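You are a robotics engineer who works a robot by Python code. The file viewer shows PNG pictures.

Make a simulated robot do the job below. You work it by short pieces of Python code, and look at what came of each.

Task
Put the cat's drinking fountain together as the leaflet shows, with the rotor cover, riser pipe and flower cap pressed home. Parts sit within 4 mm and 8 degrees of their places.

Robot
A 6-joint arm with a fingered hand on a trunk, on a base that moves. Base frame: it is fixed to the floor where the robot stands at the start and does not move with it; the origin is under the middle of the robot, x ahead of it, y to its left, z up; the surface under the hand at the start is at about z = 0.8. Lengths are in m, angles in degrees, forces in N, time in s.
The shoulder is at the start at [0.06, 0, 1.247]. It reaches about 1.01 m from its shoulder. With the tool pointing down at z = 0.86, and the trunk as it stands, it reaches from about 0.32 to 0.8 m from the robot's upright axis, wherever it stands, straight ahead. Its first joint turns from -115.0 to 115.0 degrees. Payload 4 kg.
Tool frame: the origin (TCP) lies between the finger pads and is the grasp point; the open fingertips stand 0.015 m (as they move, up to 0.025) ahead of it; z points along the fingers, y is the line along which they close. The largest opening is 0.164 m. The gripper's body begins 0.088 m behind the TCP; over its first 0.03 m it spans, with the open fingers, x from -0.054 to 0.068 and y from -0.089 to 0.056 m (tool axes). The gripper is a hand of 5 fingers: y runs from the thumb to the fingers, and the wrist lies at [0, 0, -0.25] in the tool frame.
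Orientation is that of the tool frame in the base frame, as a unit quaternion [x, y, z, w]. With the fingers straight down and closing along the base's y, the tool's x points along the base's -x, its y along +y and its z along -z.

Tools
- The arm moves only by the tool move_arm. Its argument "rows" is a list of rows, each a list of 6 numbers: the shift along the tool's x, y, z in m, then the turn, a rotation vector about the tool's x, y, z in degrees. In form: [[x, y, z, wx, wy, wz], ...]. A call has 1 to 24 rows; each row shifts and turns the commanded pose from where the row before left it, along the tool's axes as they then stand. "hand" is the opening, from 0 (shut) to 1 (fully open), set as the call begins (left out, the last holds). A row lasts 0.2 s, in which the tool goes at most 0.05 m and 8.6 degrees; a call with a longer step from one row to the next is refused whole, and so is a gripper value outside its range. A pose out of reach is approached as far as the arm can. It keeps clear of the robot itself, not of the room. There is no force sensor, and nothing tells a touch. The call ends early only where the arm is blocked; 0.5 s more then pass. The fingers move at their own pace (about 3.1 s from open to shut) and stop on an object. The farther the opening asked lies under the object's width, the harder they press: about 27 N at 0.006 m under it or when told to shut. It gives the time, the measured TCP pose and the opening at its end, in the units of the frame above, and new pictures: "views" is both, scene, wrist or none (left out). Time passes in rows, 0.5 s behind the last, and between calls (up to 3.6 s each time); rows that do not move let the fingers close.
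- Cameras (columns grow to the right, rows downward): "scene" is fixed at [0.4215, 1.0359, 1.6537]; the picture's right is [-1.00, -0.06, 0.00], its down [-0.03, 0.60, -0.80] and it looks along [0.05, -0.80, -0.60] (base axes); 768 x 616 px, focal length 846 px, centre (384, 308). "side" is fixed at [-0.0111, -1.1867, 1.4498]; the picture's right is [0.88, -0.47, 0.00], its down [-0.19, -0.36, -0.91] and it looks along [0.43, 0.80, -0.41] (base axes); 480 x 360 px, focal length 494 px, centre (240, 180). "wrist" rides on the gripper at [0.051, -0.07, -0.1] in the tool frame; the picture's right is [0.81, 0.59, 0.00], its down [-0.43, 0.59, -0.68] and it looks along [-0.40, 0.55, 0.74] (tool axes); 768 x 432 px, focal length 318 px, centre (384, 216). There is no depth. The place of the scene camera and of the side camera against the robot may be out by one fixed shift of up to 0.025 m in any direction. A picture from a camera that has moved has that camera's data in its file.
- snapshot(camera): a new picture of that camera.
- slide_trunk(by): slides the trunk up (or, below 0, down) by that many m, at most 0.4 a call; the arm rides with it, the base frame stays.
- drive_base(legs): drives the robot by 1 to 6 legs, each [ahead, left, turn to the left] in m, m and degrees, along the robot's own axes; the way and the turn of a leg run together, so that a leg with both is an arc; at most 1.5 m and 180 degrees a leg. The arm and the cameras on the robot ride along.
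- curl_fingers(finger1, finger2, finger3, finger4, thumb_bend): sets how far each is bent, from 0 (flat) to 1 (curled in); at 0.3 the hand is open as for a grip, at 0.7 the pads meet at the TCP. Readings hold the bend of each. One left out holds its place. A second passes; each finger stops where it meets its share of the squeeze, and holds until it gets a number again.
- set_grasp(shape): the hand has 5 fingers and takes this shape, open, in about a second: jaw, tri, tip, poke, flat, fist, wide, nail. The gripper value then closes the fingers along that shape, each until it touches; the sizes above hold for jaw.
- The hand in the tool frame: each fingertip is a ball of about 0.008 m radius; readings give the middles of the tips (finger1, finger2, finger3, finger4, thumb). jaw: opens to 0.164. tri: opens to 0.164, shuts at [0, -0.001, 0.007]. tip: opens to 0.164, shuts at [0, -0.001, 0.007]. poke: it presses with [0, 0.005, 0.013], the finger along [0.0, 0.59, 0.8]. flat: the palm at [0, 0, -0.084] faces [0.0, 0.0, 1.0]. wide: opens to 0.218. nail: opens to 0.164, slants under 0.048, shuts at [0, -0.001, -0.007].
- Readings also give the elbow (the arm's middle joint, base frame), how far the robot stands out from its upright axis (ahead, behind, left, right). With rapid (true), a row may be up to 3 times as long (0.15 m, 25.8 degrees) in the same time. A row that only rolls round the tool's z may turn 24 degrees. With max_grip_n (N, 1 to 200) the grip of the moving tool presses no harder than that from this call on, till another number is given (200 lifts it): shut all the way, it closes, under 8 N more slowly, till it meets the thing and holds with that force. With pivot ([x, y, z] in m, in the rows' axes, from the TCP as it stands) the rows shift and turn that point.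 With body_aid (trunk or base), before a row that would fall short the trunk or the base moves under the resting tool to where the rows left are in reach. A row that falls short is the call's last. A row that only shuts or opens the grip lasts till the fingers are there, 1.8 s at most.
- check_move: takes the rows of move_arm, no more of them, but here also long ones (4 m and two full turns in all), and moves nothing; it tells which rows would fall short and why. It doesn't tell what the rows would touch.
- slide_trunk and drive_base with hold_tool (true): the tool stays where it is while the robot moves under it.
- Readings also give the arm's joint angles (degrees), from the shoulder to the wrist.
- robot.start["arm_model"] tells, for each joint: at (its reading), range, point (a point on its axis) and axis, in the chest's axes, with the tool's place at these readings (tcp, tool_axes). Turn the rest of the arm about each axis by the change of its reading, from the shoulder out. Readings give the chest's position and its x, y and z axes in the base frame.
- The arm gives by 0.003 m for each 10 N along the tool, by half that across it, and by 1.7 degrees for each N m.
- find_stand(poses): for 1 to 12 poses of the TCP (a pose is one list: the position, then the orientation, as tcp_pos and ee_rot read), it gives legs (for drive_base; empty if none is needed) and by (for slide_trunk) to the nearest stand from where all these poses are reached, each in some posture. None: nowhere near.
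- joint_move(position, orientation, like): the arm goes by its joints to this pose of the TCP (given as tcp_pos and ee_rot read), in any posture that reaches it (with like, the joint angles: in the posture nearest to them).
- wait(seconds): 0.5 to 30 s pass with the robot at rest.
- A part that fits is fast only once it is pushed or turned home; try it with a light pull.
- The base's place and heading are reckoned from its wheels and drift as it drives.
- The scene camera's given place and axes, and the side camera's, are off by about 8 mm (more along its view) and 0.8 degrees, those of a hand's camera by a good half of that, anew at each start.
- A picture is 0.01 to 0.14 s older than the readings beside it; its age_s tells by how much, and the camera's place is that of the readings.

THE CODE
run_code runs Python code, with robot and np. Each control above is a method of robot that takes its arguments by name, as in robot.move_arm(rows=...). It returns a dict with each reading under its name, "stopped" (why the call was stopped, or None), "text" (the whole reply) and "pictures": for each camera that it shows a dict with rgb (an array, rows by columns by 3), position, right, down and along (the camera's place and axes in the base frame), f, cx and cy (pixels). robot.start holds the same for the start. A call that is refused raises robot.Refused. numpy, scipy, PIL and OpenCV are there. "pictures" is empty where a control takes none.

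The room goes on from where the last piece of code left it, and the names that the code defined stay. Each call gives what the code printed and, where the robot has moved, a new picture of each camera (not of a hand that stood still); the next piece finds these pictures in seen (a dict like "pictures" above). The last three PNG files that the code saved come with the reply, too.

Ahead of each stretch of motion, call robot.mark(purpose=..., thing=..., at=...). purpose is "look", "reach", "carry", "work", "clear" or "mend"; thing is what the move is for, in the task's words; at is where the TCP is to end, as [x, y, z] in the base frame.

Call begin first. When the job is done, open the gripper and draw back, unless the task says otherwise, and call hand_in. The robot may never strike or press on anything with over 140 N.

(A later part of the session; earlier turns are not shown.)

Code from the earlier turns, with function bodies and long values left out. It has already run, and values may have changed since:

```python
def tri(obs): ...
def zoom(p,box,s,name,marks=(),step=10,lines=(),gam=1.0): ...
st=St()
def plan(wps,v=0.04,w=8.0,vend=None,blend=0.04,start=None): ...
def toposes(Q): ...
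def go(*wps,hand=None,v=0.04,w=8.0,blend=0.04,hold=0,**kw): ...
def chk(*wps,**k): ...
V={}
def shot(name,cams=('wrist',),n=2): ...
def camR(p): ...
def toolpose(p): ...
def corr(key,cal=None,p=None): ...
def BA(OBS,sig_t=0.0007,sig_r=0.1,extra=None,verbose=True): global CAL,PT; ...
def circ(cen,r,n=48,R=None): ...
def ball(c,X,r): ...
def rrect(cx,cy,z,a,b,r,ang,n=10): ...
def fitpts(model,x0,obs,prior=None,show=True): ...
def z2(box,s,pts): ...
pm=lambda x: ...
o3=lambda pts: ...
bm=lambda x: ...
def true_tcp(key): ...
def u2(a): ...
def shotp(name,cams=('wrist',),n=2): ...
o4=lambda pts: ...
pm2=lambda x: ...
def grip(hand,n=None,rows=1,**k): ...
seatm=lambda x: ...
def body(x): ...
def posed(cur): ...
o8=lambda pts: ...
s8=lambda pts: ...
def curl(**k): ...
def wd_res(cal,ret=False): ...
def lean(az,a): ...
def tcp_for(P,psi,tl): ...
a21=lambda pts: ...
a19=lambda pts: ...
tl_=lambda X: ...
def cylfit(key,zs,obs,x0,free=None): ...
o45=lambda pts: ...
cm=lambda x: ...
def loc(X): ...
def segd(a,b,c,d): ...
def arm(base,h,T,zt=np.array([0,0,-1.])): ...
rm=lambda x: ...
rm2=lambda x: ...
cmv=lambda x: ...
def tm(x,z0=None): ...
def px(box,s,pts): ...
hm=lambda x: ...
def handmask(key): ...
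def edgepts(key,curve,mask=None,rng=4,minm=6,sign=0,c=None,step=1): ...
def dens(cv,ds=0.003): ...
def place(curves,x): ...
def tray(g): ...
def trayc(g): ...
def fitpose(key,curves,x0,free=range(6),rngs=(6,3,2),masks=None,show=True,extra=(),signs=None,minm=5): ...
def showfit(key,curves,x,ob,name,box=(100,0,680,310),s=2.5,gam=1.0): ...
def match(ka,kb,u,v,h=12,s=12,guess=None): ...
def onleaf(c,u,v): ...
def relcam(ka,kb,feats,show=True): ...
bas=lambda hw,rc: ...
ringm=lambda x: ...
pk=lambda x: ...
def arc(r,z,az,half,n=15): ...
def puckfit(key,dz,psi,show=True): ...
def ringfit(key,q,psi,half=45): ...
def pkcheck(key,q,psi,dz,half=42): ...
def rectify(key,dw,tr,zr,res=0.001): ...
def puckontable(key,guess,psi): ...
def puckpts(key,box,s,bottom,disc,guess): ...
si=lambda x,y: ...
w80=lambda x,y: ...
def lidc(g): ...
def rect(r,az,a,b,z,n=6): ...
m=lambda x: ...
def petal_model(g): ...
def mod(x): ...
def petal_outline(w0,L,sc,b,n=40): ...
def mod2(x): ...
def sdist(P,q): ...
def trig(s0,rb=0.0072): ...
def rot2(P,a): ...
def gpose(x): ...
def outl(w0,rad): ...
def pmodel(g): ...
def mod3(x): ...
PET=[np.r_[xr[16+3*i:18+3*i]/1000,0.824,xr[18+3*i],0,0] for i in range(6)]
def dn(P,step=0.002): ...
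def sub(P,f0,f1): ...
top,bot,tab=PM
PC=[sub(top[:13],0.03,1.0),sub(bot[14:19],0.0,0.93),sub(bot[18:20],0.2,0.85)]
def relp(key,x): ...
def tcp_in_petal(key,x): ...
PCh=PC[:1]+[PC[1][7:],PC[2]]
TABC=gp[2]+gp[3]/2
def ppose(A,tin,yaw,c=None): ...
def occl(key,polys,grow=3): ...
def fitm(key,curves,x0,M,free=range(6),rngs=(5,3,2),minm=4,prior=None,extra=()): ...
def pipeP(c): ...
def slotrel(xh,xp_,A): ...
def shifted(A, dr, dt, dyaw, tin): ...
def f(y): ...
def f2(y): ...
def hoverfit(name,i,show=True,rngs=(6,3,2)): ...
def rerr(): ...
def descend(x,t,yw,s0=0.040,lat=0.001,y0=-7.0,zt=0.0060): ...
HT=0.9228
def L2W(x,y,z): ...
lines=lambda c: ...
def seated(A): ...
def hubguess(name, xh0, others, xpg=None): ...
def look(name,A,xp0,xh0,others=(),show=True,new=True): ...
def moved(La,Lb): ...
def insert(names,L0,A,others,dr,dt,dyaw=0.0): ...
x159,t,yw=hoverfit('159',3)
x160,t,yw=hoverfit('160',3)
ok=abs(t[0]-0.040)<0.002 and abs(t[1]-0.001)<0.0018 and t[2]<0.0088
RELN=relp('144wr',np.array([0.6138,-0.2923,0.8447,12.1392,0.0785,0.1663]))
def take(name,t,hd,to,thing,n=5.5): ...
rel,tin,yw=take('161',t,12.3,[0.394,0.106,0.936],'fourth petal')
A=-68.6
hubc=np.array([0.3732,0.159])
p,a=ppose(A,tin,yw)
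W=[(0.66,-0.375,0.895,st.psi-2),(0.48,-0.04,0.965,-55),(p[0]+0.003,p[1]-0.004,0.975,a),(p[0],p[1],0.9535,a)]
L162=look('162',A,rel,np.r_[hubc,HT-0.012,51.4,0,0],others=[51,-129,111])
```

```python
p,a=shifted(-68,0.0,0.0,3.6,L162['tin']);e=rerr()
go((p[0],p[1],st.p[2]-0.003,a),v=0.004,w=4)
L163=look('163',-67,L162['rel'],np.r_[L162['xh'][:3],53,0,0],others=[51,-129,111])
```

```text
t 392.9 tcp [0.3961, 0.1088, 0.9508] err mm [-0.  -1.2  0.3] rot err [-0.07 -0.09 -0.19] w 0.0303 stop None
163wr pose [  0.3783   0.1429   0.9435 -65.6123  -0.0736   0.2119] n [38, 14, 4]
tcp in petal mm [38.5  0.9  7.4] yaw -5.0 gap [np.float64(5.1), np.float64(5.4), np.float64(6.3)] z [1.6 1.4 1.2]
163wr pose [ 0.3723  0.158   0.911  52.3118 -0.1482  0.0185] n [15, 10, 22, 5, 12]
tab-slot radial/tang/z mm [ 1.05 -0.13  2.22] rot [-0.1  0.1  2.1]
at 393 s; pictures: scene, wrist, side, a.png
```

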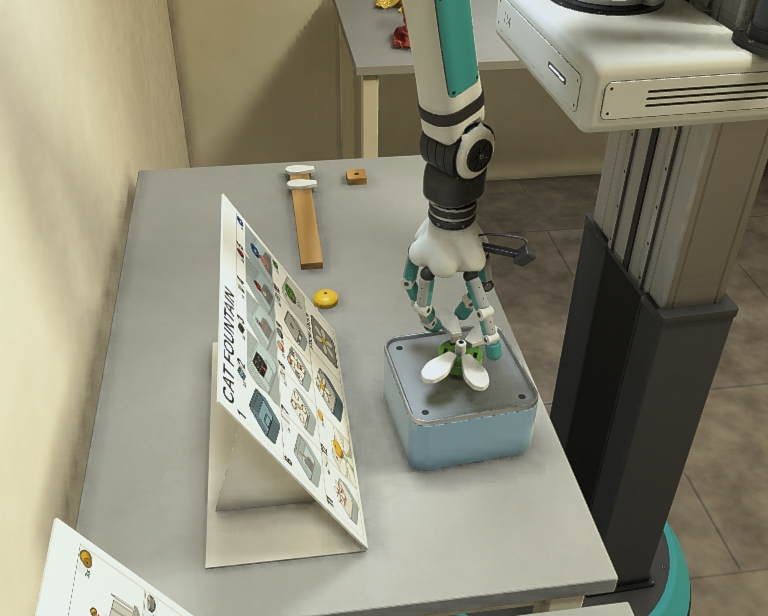

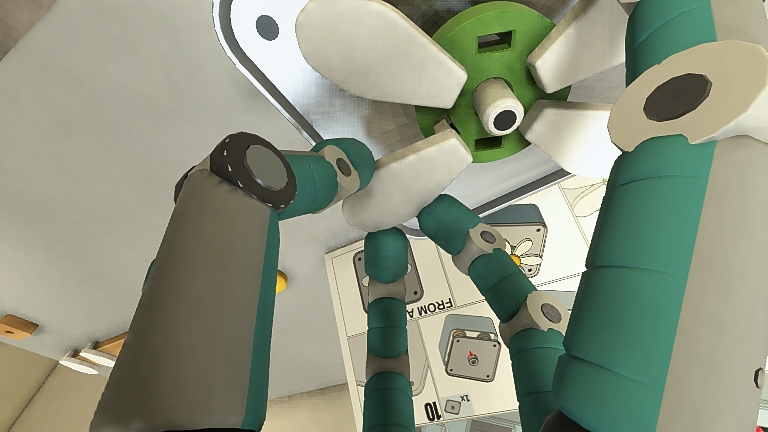

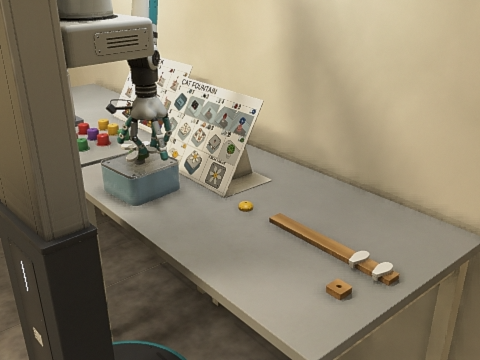

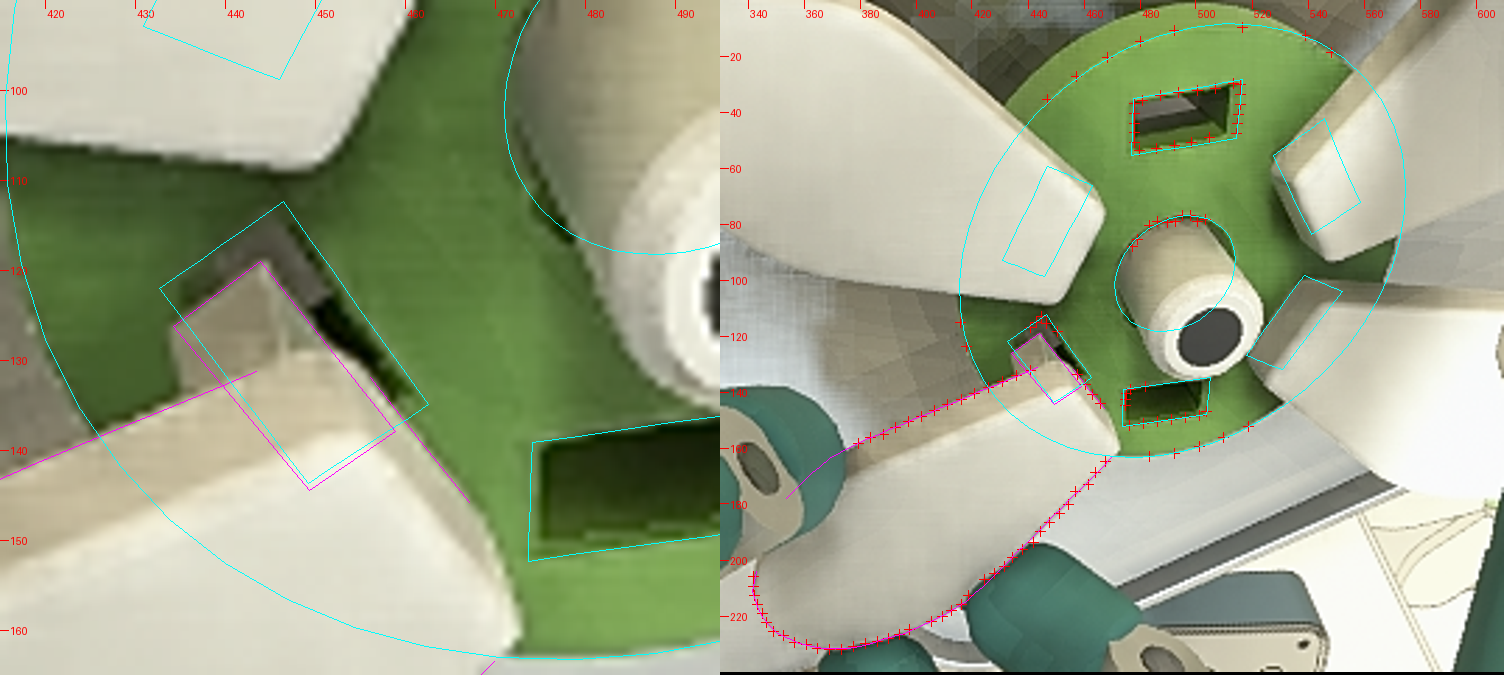

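```python
L165=insert(('164','165'),L163,-67.5,[51,-129,111],-0.0009,0.0,-1.2)
```

```text
t 394.1 tcp [0.3931, 0.1096, 0.9449] err mm [-2.  -1.   0.2] rot err [-0.07 -0.09  0.12] w 0.03 stop None
164wr pose [  0.3788   0.1451   0.9374 -66.587   -0.1555   0.2068] n [37, 14, 4]
tcp in petal mm [38.5  0.9  7.4] yaw -4.9 gap [np.float64(5.1), np.float64(5.4), np.float64(6.3)] z [1.6 1.3 1.2]
164wr pose [ 0.3725  0.1593  0.9108 50.2623 -0.0592 -0.0404] n [17, 12, 22, 8]
tab-slot radial/tang/z mm [ 0.37  1.18 -3.68] rot [-0.3  0.   3.2]
tab moved in hand [-0.    0.08 -0.01]
t 395.2 tcp [0.3936, 0.1093, 0.9376] err mm [-0.5 -0.9 -0.4] rot err [-0.09  0.07 -0.31] w 0.03 stop None
165wr pose [  0.379    0.1449   0.9314 -68.3451   0.0188   0.3639] n [38, 14, 4]
tcp in petal mm [38.5  0.9  7.3] yaw -5.3 gap [np.float64(5.2), np.float64(5.4), np.float64(6.3)] z [1.4 0.9 1.1]
165wr pose [ 0.3728  0.1588  0.9116 50.5052 -0.0157  0.0088] n [18, 22, 23, 9]
tab-slot radial/tang/z mm [ -0.08   0.96 -10.46] rot [-0.3  0.2  1.1]
tab moved in hand [-0.03 -0.19 -0.1 ]
at 395 s; pictures: scene, wrist, side, a.png
```

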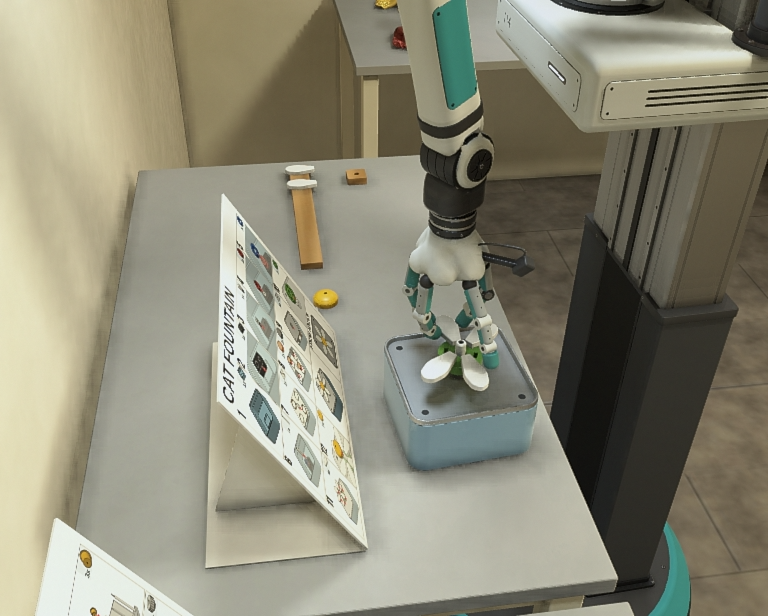

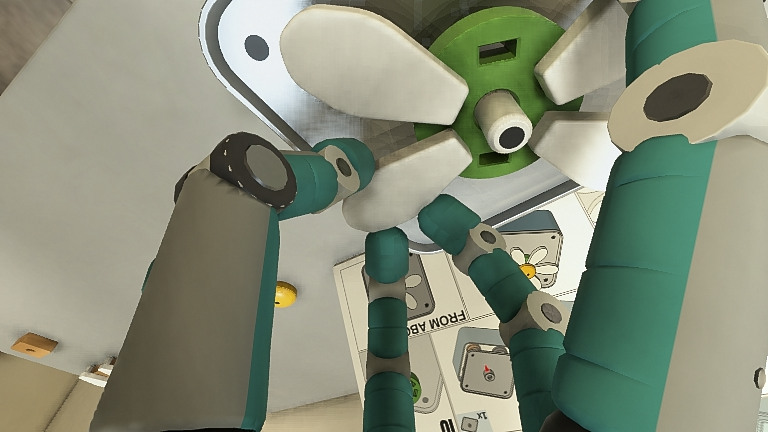

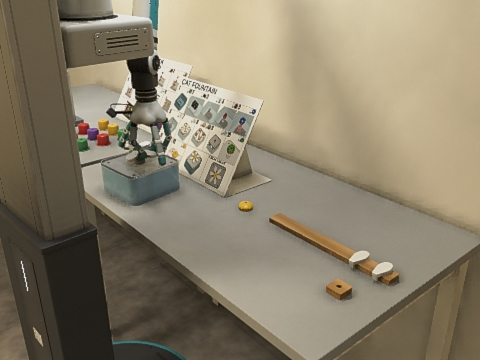

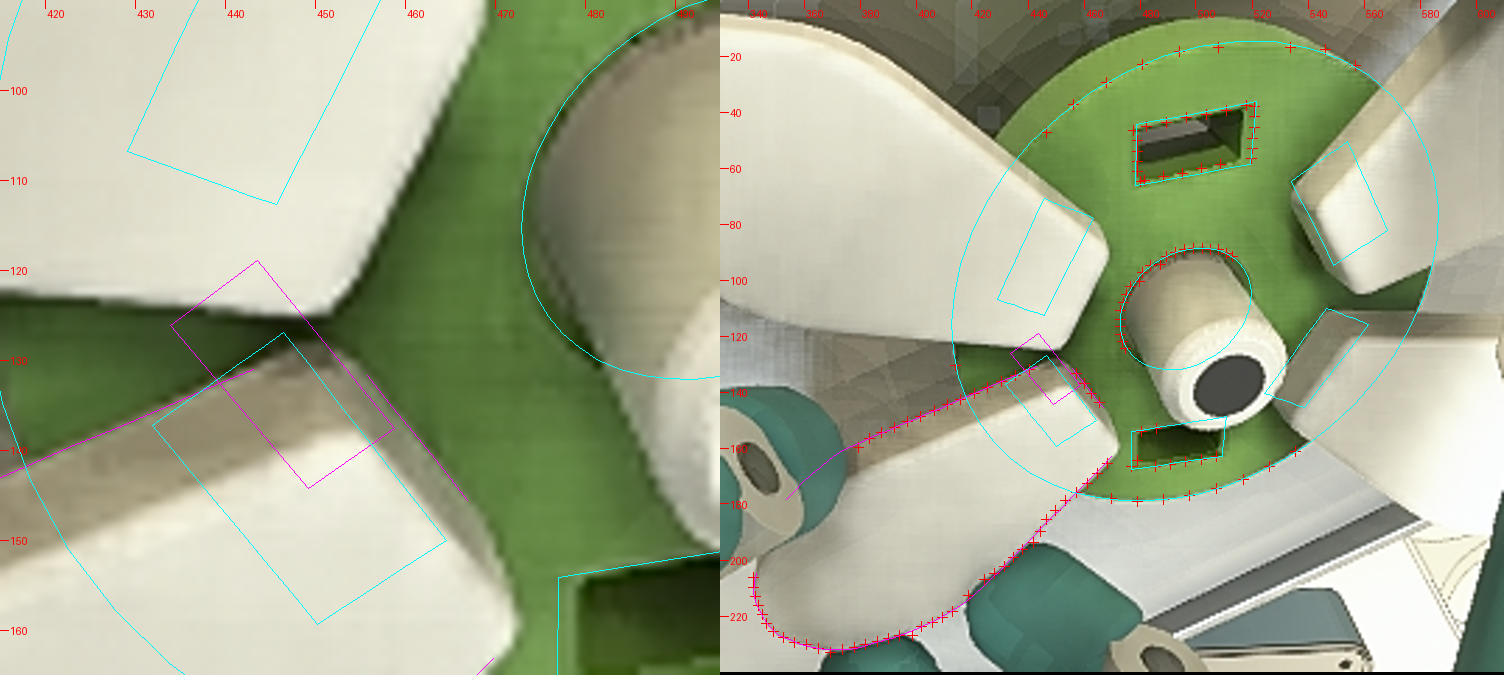

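```python
robot.mark(purpose='clear',thing='fourth petal',at=[st.p[0],st.p[1],0.966])
r=grip(0.27,rows=1)
go((st.p[0],st.p[1],0.966,st.psi),v=0.012)
shot('166',('wrist','scene','side'),n=2)
zoom(V['166wr'],(280,0,630,220),4,'b.png',step=20)
print(st.last['text'])
for ps in(-192,-195,-198,-201):
    chk((0.37,0.13,0.972,-130),(0.32,0.168,0.970,ps),(0.318,0.168,0.936,ps))
print(tri([(corr('130sc'),356.6,173.8),(corr('130si'),338.9,286.2)]))
```

```text
t 396.9 tcp [0.3937, 0.1093, 0.9378] err mm [-0.4 -0.9 -0.2] rot err [ 0.07  0.09 -0.31] w 0.0442 stop None
tips [[112.4, -37.2, -9.9], [18.5, 23.9, 7.1], [-17.3, 24.4, 7.4], [-109.5, -35.9, -7.8], [-0.2, -29.7, 6.1]] [0.0, 0.59, 0.59, 0.04, 0.59]
t 398.2 tcp [0.3947, 0.1093, 0.9668] err mm [ 0.6 -0.9  0.8] rot err [ 0.07  0.09 -0.31] w 0.0444 stop None
time: 398.2
tcp_pos: [0.3947, 0.1093, 0.9668]
ee_rot: [0.601, 0.8, 0.0, -0.001]
width: 0.0444
shape: tri
bend: [0.0, 0.59, 0.59, 0.06, 0.59]
fingertips: [[0.1131, -0.0368, -0.0109], [0.0185, 0.0239, 0.0071], [-0.0173, 0.0244, 0.0074], [-0.1095, -0.0359, -0.0078], [-0.0002, -0.0297, 0.0061]]
joint angles: [-29.6, 51.6, 0.0, 141.6, -0.6, -13.2, 28.9]
elbow: [0.4311, 0.1442, 1.6201]
joints allow a turn about the tool's z of: [140.0, -200.0]
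trunk travel left (down, up): [-0.96, 0.03]
robot x, y, heading: [0.1584, -0.0811, 15.0]
stands out: [0.405, 0.322, 0.319, 0.309]
chest position: [0.1612, -0.0784, 1.4313]
chest axes: [[0.9663, 0.2573, -0.001], [-0.2573, 0.9663, -0.0016], [0.0006, 0.0018, 1.0]]
17 every row is in reach
fingertips at the last pose, as now bent (base frame): [[0.436, 0.18, 0.947], [0.331, 0.14, 0.929], [0.295, 0.148, 0.929], [0.219, 0.225, 0.943], [0.324, 0.197, 0.93]]
18 every row is in reach
fingertips at the last pose, as now bent (base frame): [[0.436, 0.174, 0.947], [0.329, 0.139, 0.929], [0.294, 0.149, 0.929], [0.222, 0.23, 0.944], [0.325, 0.196, 0.93]]
18 every row is in reach
fingertips at the last pose, as now bent (base frame): [[0.437, 0.167, 0.947], [0.328, 0.139, 0.929], [0.294, 0.15, 0.929], [0.226, 0.235, 0.944], [0.327, 0.196, 0.93]]
18 would fall short: row 18 (row 18: joint 6 at its end (1 is at the shoulder); short by 0.015 m and 1.0 degrees; no clear posture reaches the last pose from here; it does with the base 0.0 m ahead and 0.1 to the left; it does with the tool turned by [-14.0, -6.0, 0.0] degrees about the base axes; with body_aid the robot looks for a place from which the rows are in reach)
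fingertips at the last pose, as now bent (base frame): [[0.437, 0.161, 0.947], [0.326, 0.138, 0.929], [0.293, 0.151, 0.929], [0.229, 0.24, 0.944], [0.329, 0.195, 0.93]]
(array([ 0.5767, -0.5274,  0.8176]), [array([-0.2, -0.1]), array([-0.2,  0.1])])
at 398 s; pictures: scene, wrist, side, b.png
```

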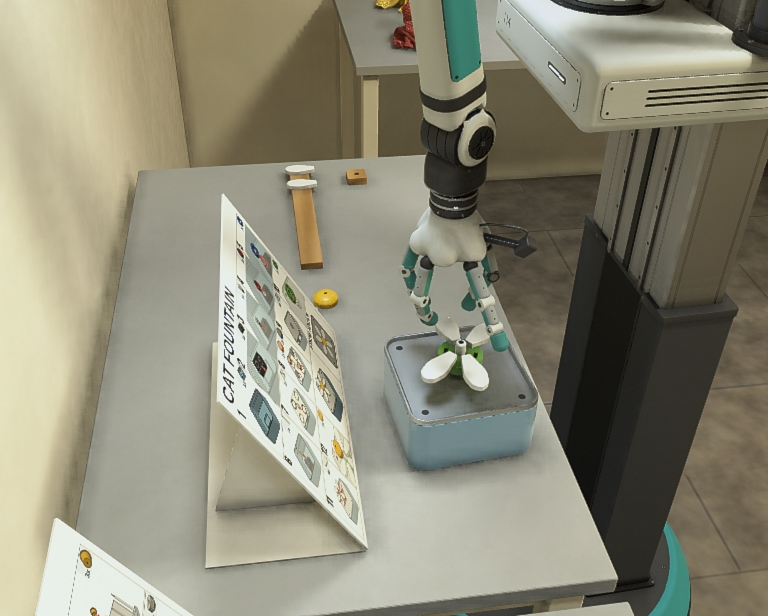

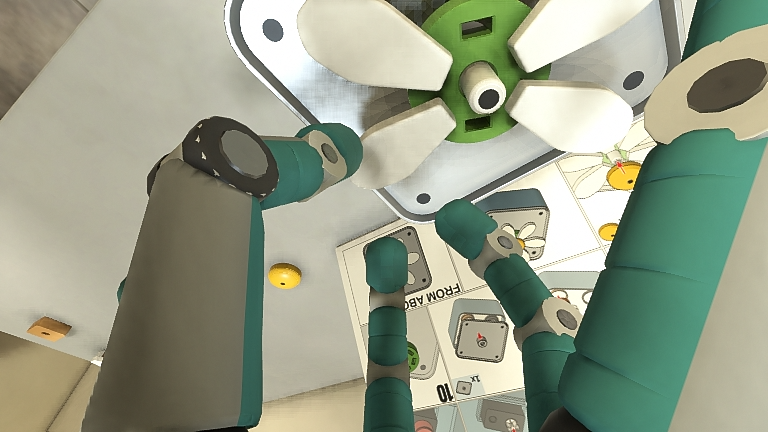

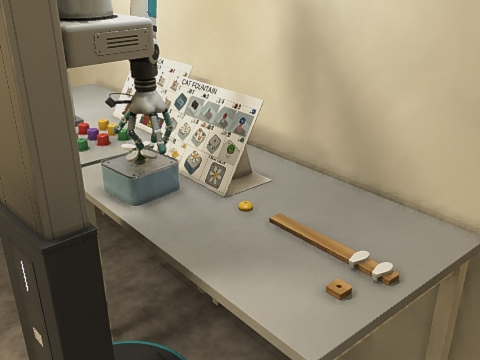

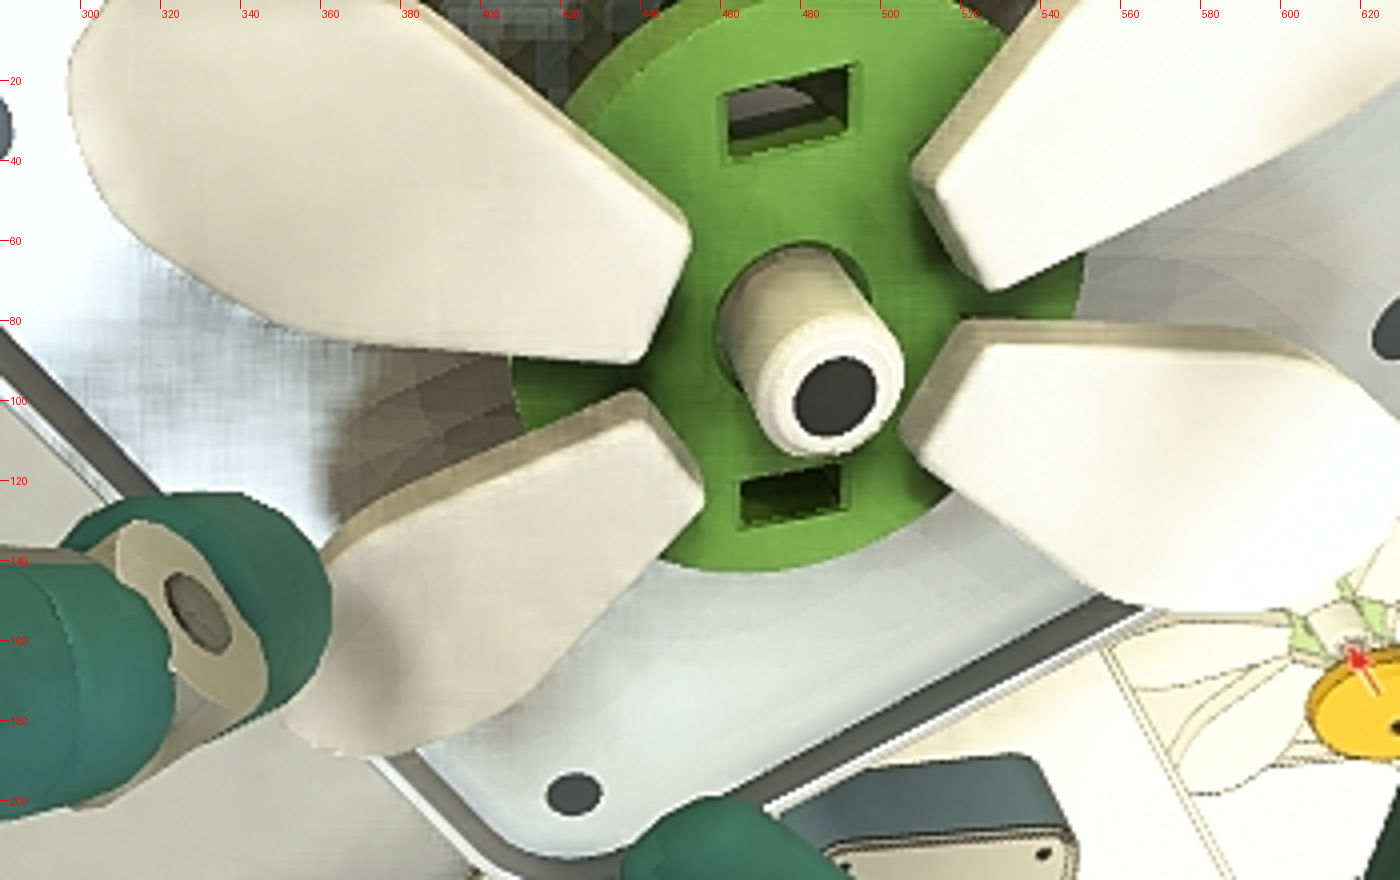

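```python
print([j['range'] for j in robot.start['arm_model']['joints']] if 'joints' in robot.start['arm_model'] else robot.start['arm_model'])
PET[4][:4]=[0.6521,-0.4737,0.824,12.3]
p,a=gpose(PET[4]);a+=2.2;p=p+[-0.0005,0.0015];print(p,a)
W=[(0.41,0.085,0.975,st.psi+3),(0.48,-0.04,0.965,-55),(p[0]-0.012,p[1]+0.025,0.895,a-2),(p[0],p[1],0.850,a)]
chk(*W,blend=0.05)
robot.mark(purpose='reach',thing='fifth petal',at=[p[0],p[1],0.83])
go(*W,blend=0.05,v=0.042)
x167,t,yw=hoverfit('167',4)
assert abs(t[0]-0.04)<0.005 and abs(t[1])<0.005 and 0.025<t[2]<0.031
descend(x167,t,yw,s0=0.0405,lat=0.0016,y0=-6.5,zt=0.0061)
PET[4][:4]=np.r_[x167[:2],0.824,x167[3]]
x168,t,yw=hoverfit('168',4)
```

```text
{'at': [45.56, 21.07, 0.0, 114.42, -0.01, 44.5, -135.56], 'range': [[-112.0, 112.0], [-18.0, 155.0], [0.0, 0.0], [2.0, 147.0], [-164.0, 164.0], [-81.0, 81.0], [-172.0, 172.0]], 'point': [[0.059, 0.0004, -0.0996], [0.0589, 0.0005, 0.0004], [0.0855, -0.0267, 0.0992], [0.1729, -0.1159, 0.3157], [0.2559, -0.2005, 0.2508], [0.391, -0.3382, 0.055], [0.3911, -0.3382, -0.015]], 'axis': [[0.0008, -0.0004, -1.0], [0.714, 0.7001, 0.0003], [0.0, 0.0, 0.0], [0.714, 0.7001, 0.0003], [0.4914, -0.5008, -0.7126], [0.714, 0.7002, 0.0003], [0.0008, -0.0004, -1.0]], 'slides': [False, False, False, False, False, False, False], 'tcp': [0.3912, -0.3383, -0.1951], 'tool_axes': [[-1.0, -0.0001, -0.0008], [-0.0001, 1.0, -0.0004], [0.0008, -0.0004, -1.0]]}
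[ 0.6905 -0.4628] 5.75259228420926
19 every row is in reach
fingertips at the last pose, as now bent (base frame): [[0.581, -0.512, 0.862], [0.67, -0.442, 0.844], [0.705, -0.438, 0.844], [0.802, -0.489, 0.859], [0.693, -0.494, 0.845]]
t 402.8 tcp [0.6901, -0.4655, 0.85] err mm [-0.4 -2.7  0. ] rot err [ 0.01 -0.11 -0.02] w 0.0444 stop None
167wr pose [ 0.6525 -0.4732  0.824  12.4307  0.      0.    ] n [40, 14, 4]
tcp in petal mm [39.7  0.4 27.8] yaw -6.7 gap [np.float64(13.0), np.float64(13.4), np.float64(14.2)] z [20.6 20.4 21.7]
to [ 0.6909 -0.4628] 0.8276 5.9
t 404.3 tcp [0.6915, -0.4643, 0.8291] err mm [ 0.6 -1.5  1.5] rot err [ 0.01 -0.11 -0.17] w 0.0443 stop None
168wr pose [ 0.653  -0.4753  0.8229 12.1229  0.      0.    ] n [40, 14, 4]
tcp in petal mm [40.4  1.4  6.5] yaw -6.5 gap [np.float64(13.5), np.float64(14.6), np.float64(13.3)] z [ 0.6 -0.9  0.4]
at 404 s; pictures: scene, wrist, side, a.png
```

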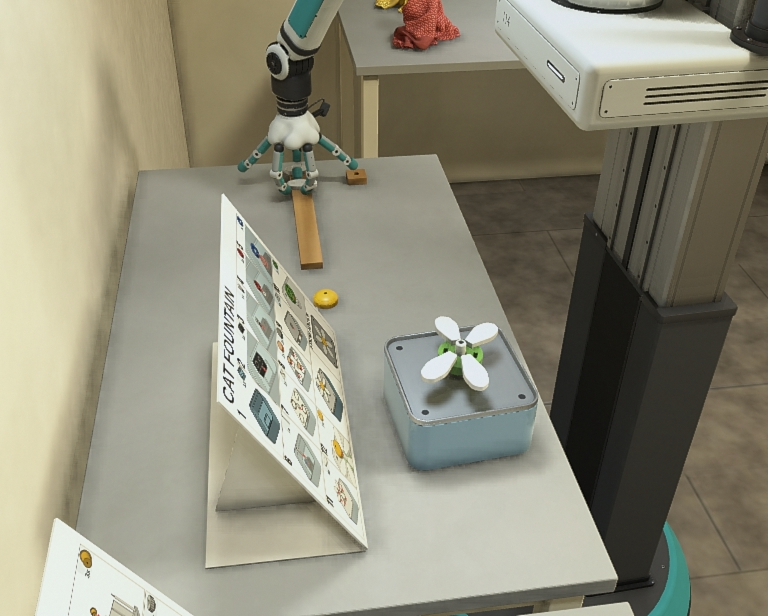

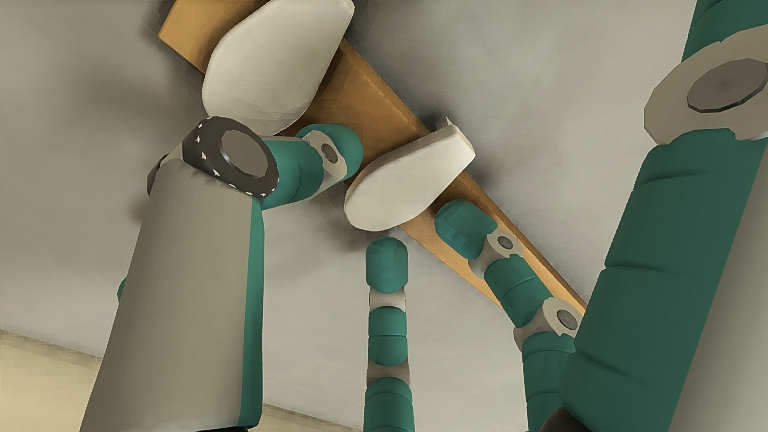

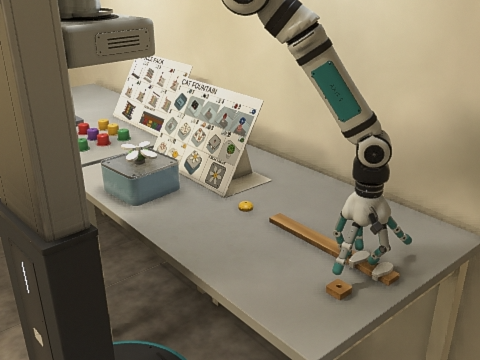

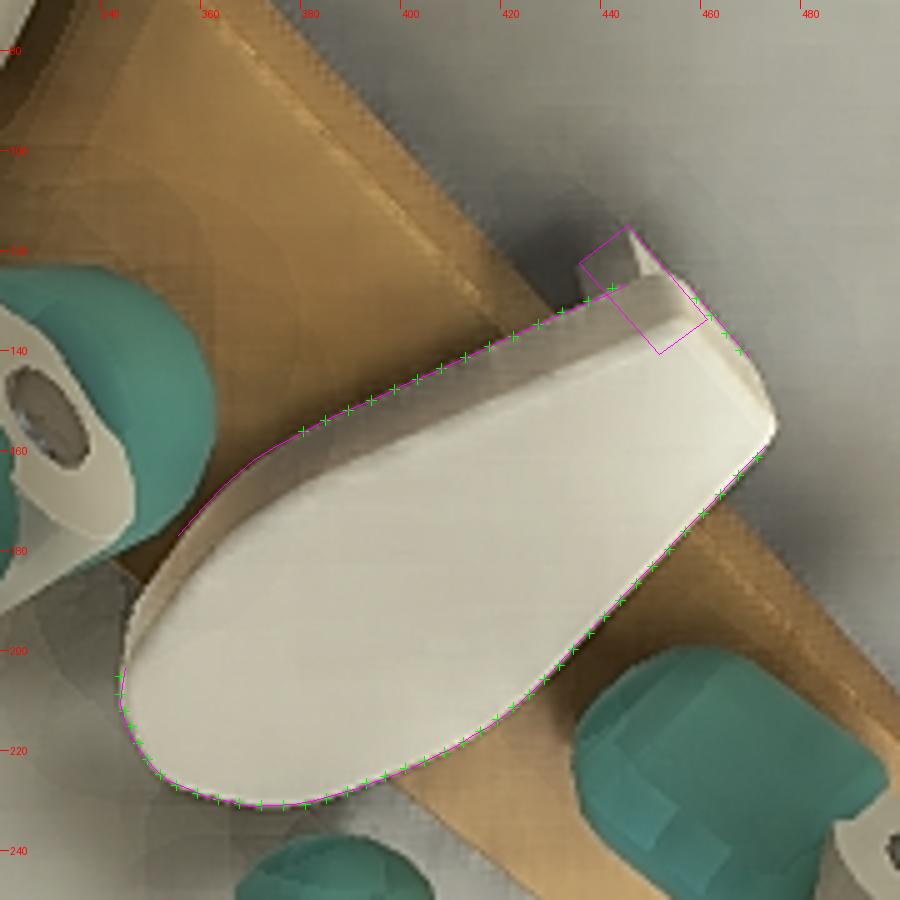

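```python
rel,tin,yw=take('169',np.array([0.040,0.001,t[2]]),12.2,[0.318,0.168,0.936],'fifth petal')
```

```text
t 406.4 tcp [0.6914, -0.4643, 0.8294] err mm [ 0.5 -1.5  1.9] rot err [ 0.01 -0.11 -0.17] w 0.0276 stop None
[[96.6, -30.7, 2.9], [14.5, 18.7, 6.6], [-13.2, 18.0, 6.8], [-97.3, -30.6, 0.5], [0.4, -20.6, 6.8]]
t 407.7 tcp [0.6893, -0.4635, 0.8511] err mm [-1.6 -0.7  1.1] rot err [ 0.01 -0.11 -0.17] w 0.0271 stop None
169wr pose [ 0.6515 -0.4739  0.8449 12.93    0.4774  0.2501] n [39, 14, 4]
tcp in petal mm [40.4  0.3  7.3] yaw -7.2 gap [np.float64(6.5), np.float64(6.1), np.float64(6.9)] z [0.5 0.4 0.8]
[[96.9, -30.8, 1.6], [14.5, 18.7, 6.6], [-13.2, 18.0, 6.8], [-97.3, -30.6, 0.5], [0.2, -22.2, 6.7]]
at 408 s; pictures: scene, wrist, side, a.png
```

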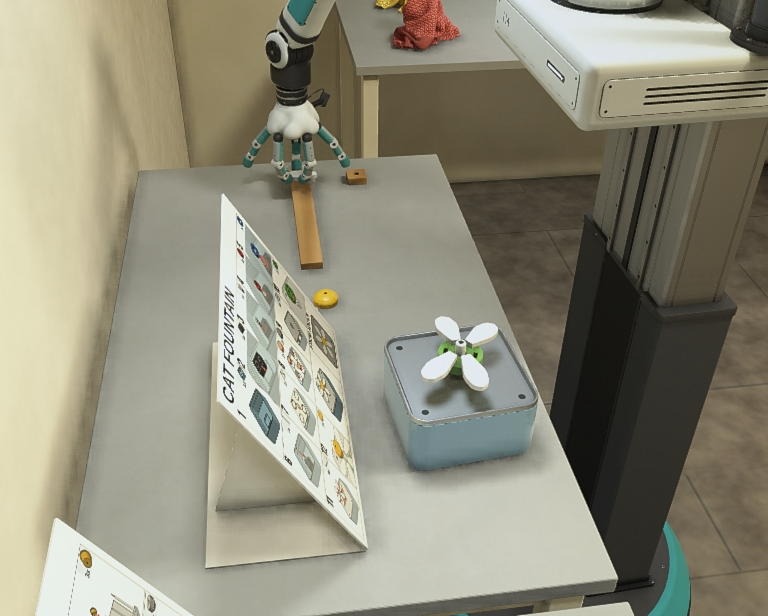

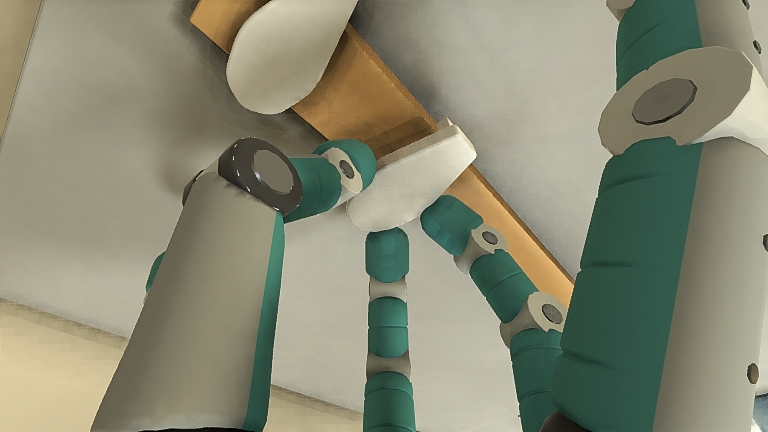

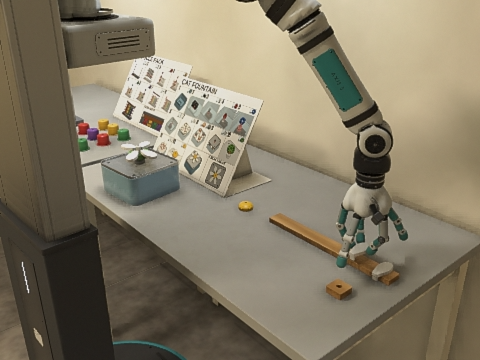

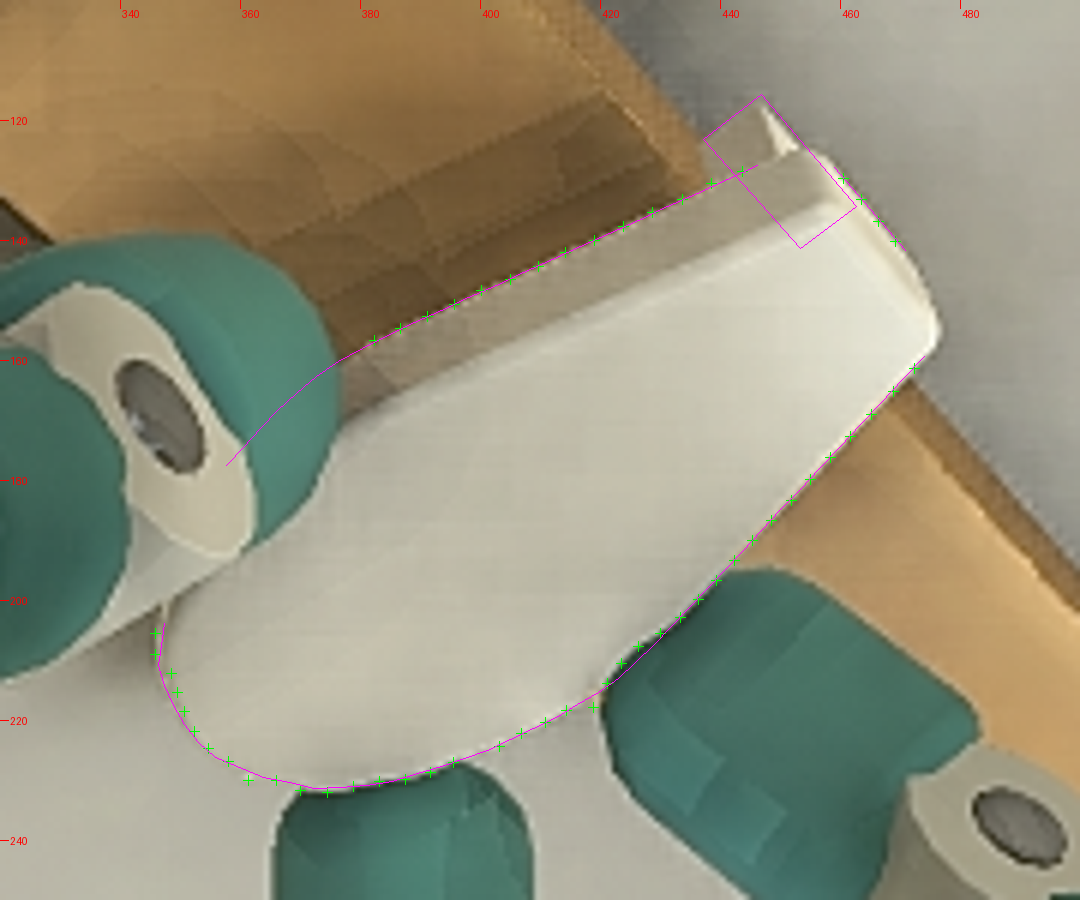

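```python
A=171.0-360;a=-193.6;hd=a-yw
p=hubc+0.020*u2(A)+(tin[0]-TABC)*u2(hd)+tin[1]*u2(hd+90);print(p,a,hd)
W=[(0.675,-0.44,0.895,st.psi-3),(0.47,-0.03,0.965,-115),(0.365,0.13,0.975,-175),(p[0]+0.003,p[1]-0.002,0.972,a),(p[0],p[1],0.954,a)]
chk(*W,blend=0.04,v=0.04)
Q=plan(W,v=0.04,blend=0.04);print([round(float(arm((0.162,-0.079,15),1.431,q[:3])['D']),3) for q in Q])
print([round(float(-89.7-(q[3]-arm((0.162,-0.079,15),1.431,q[:3])['az'])),1) for q in Q[-8:]])
```

```text
[0.318  0.1658] -193.6 -186.4343432620707
28 every row is in reach
fingertips at the last pose, as now bent (base frame): [[0.42, 0.173, 0.953], [0.327, 0.144, 0.947], [0.301, 0.151, 0.947], [0.231, 0.219, 0.952], [0.323, 0.187, 0.947]]
[0.685, 0.649, 0.621, 0.594, 0.568, 0.543, 0.518, 0.494, 0.47, 0.448, 0.426, 0.406, 0.387, 0.37, 0.354, 0.341, 0.331, 0.323, 0.317, 0.313, 0.311, 0.31, 0.312, 0.316, 0.319, 0.322, 0.328, 0.338]
[91.4, 105.5, 119.5, 133.1, 146.5, 159.8, 169.6, 170.6]
at 408 s; pictures: scene, wrist, side
```

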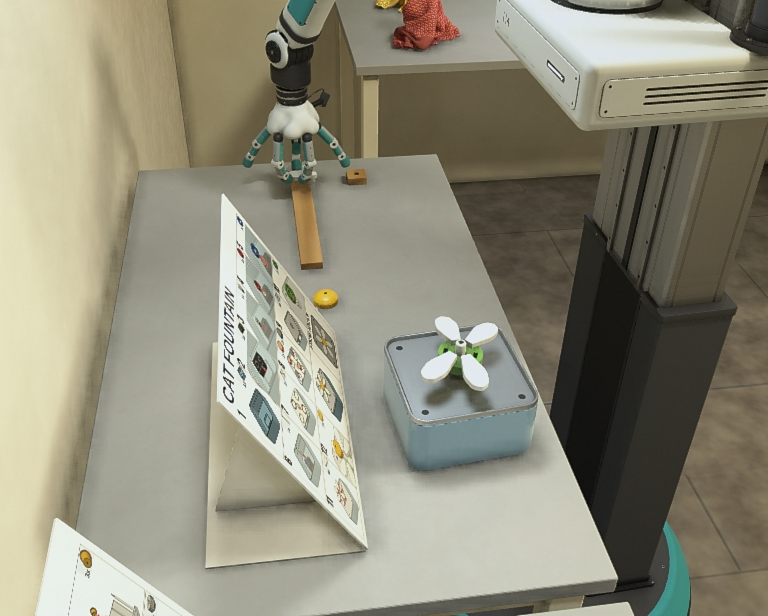

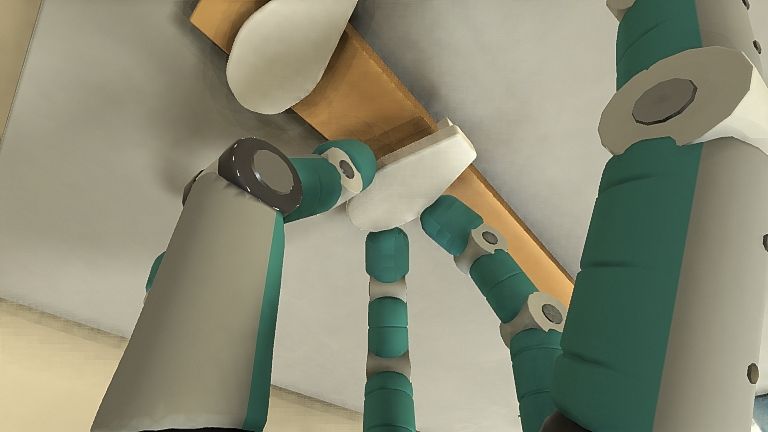

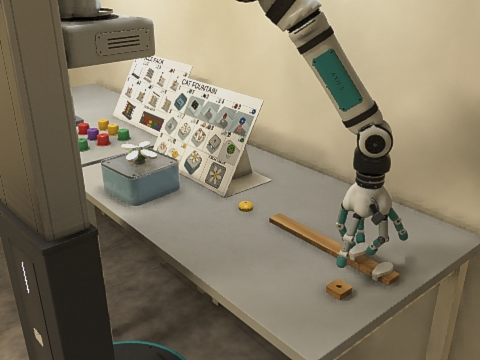

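```python
go(*W,blend=0.04,v=0.04)
print([l for l in st.last['text'].split('\n') if 'joint' in l])
L170=look('170',A,rel,np.r_[hubc,HT-0.012,51,0,0],others=[51,-129,111,-69])
```

```text
t 411.0 tcp [0.5069, -0.104, 0.953] err mm [-0.1  0.   0.6] rot err [ 0.    0.   -0.25] w 0.0271 stop None
t 414.9 tcp [0.3186, 0.1653, 0.9541] err mm [ 0.6 -0.5  0.1] rot err [ 0.1  -0.13 -0.18] w 0.0266 stop None
['joint angles: [-51.6, 54.3, 0.0, 139.8, 0.0, -14.3, 170.2]', "joints allow a turn about the tool's z of: [0.0, -340.0]"]
170wr pose [   0.3589    0.1608    0.9468 -187.205    -0.3232   -0.0702] n [38, 14, 4]
tcp in petal mm [40.8  0.4  7.2] yaw -6.5 gap [np.float64(6.8), np.float64(6.0), np.float64(6.1)] z [0.8 0.8 0.2]
170wr pose [ 0.3724  0.1583  0.9111 50.9356  0.1289  0.3502] n [10, 10, 4, 19]
tab-slot radial/tang/z mm [-1.5  -0.14  5.25] rot [0.4 0.5 1.9]
at 415 s; pictures: scene, wrist, side, a.png
```

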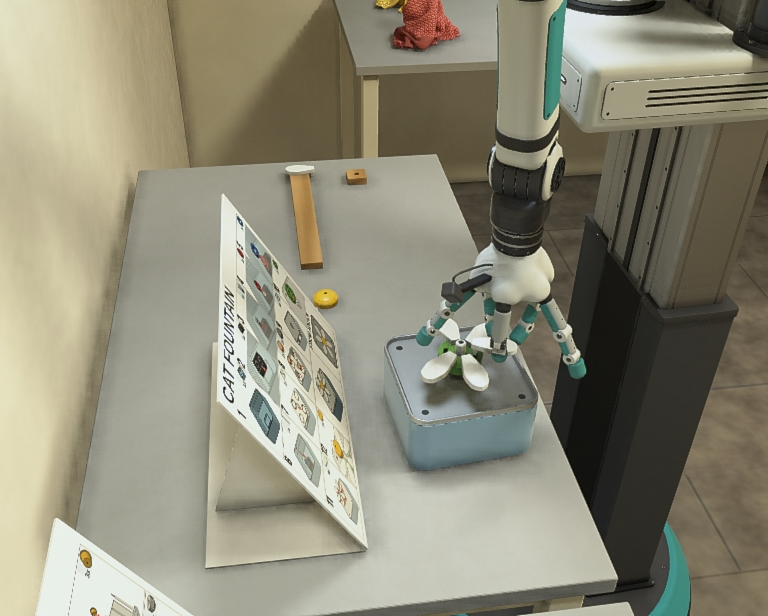

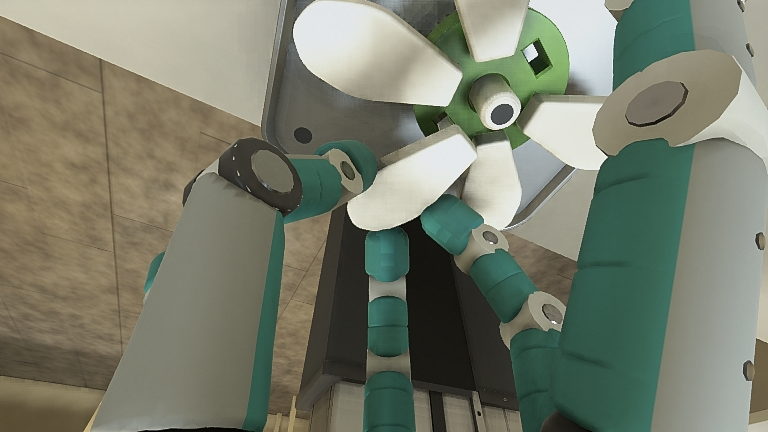

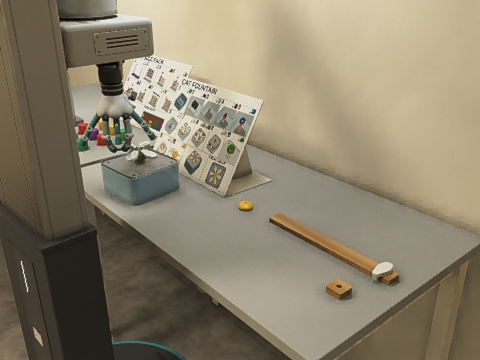

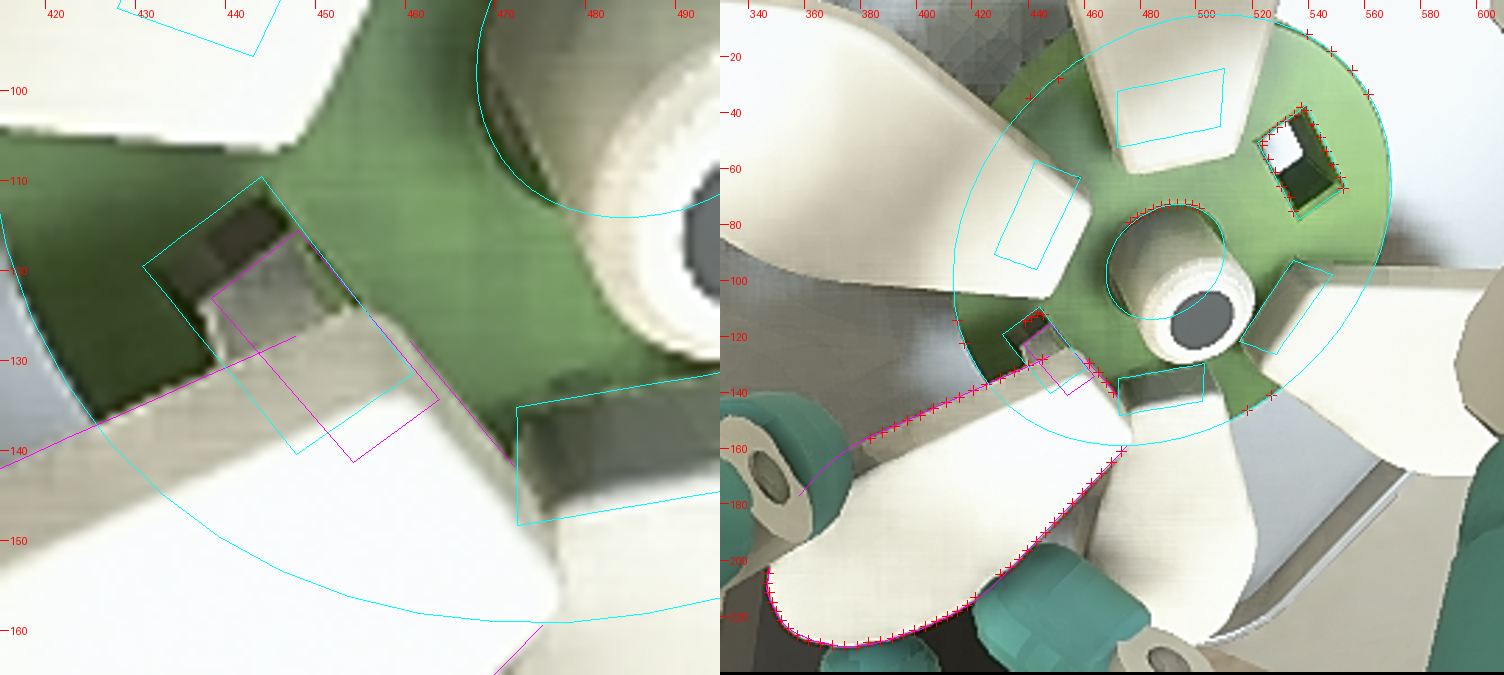

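```python
p,a=shifted(-189,0.0011,0.0001,0.0,L170['tin']);e=rerr()
p=p+0.4*e[:2]
go((p[0],p[1],st.p[2]-0.0036,a),v=0.004)
L171=look('171',-189,L170['rel'],np.r_[L170['xh'][:4],0,0],others=[51,-129,111,-69])
```

```text
t 415.8 tcp [0.3176, 0.1646, 0.9492] err mm [ 0.5 -1.1 -1.2] rot err [ 0.1  -0.13 -0.18] w 0.0266 stop None
171wr pose [   0.3596    0.1602    0.9434 -187.0883   -0.2386   -0.1058] n [38, 14, 4]
tcp in petal mm [40.8  0.4  7.2] yaw -6.5 gap [np.float64(6.8), np.float64(6.0), np.float64(6.1)] z [0.8 0.8 0.2]
171wr pose [ 0.3734  0.1581  0.9114 51.4975 -0.0423  0.289 ] n [9, 3, 4, 24]
tab-slot radial/tang/z mm [-1.21  0.16  1.59] rot [0.1 0.4 1.4]
at 416 s; pictures: scene, wrist, side, a.png
```

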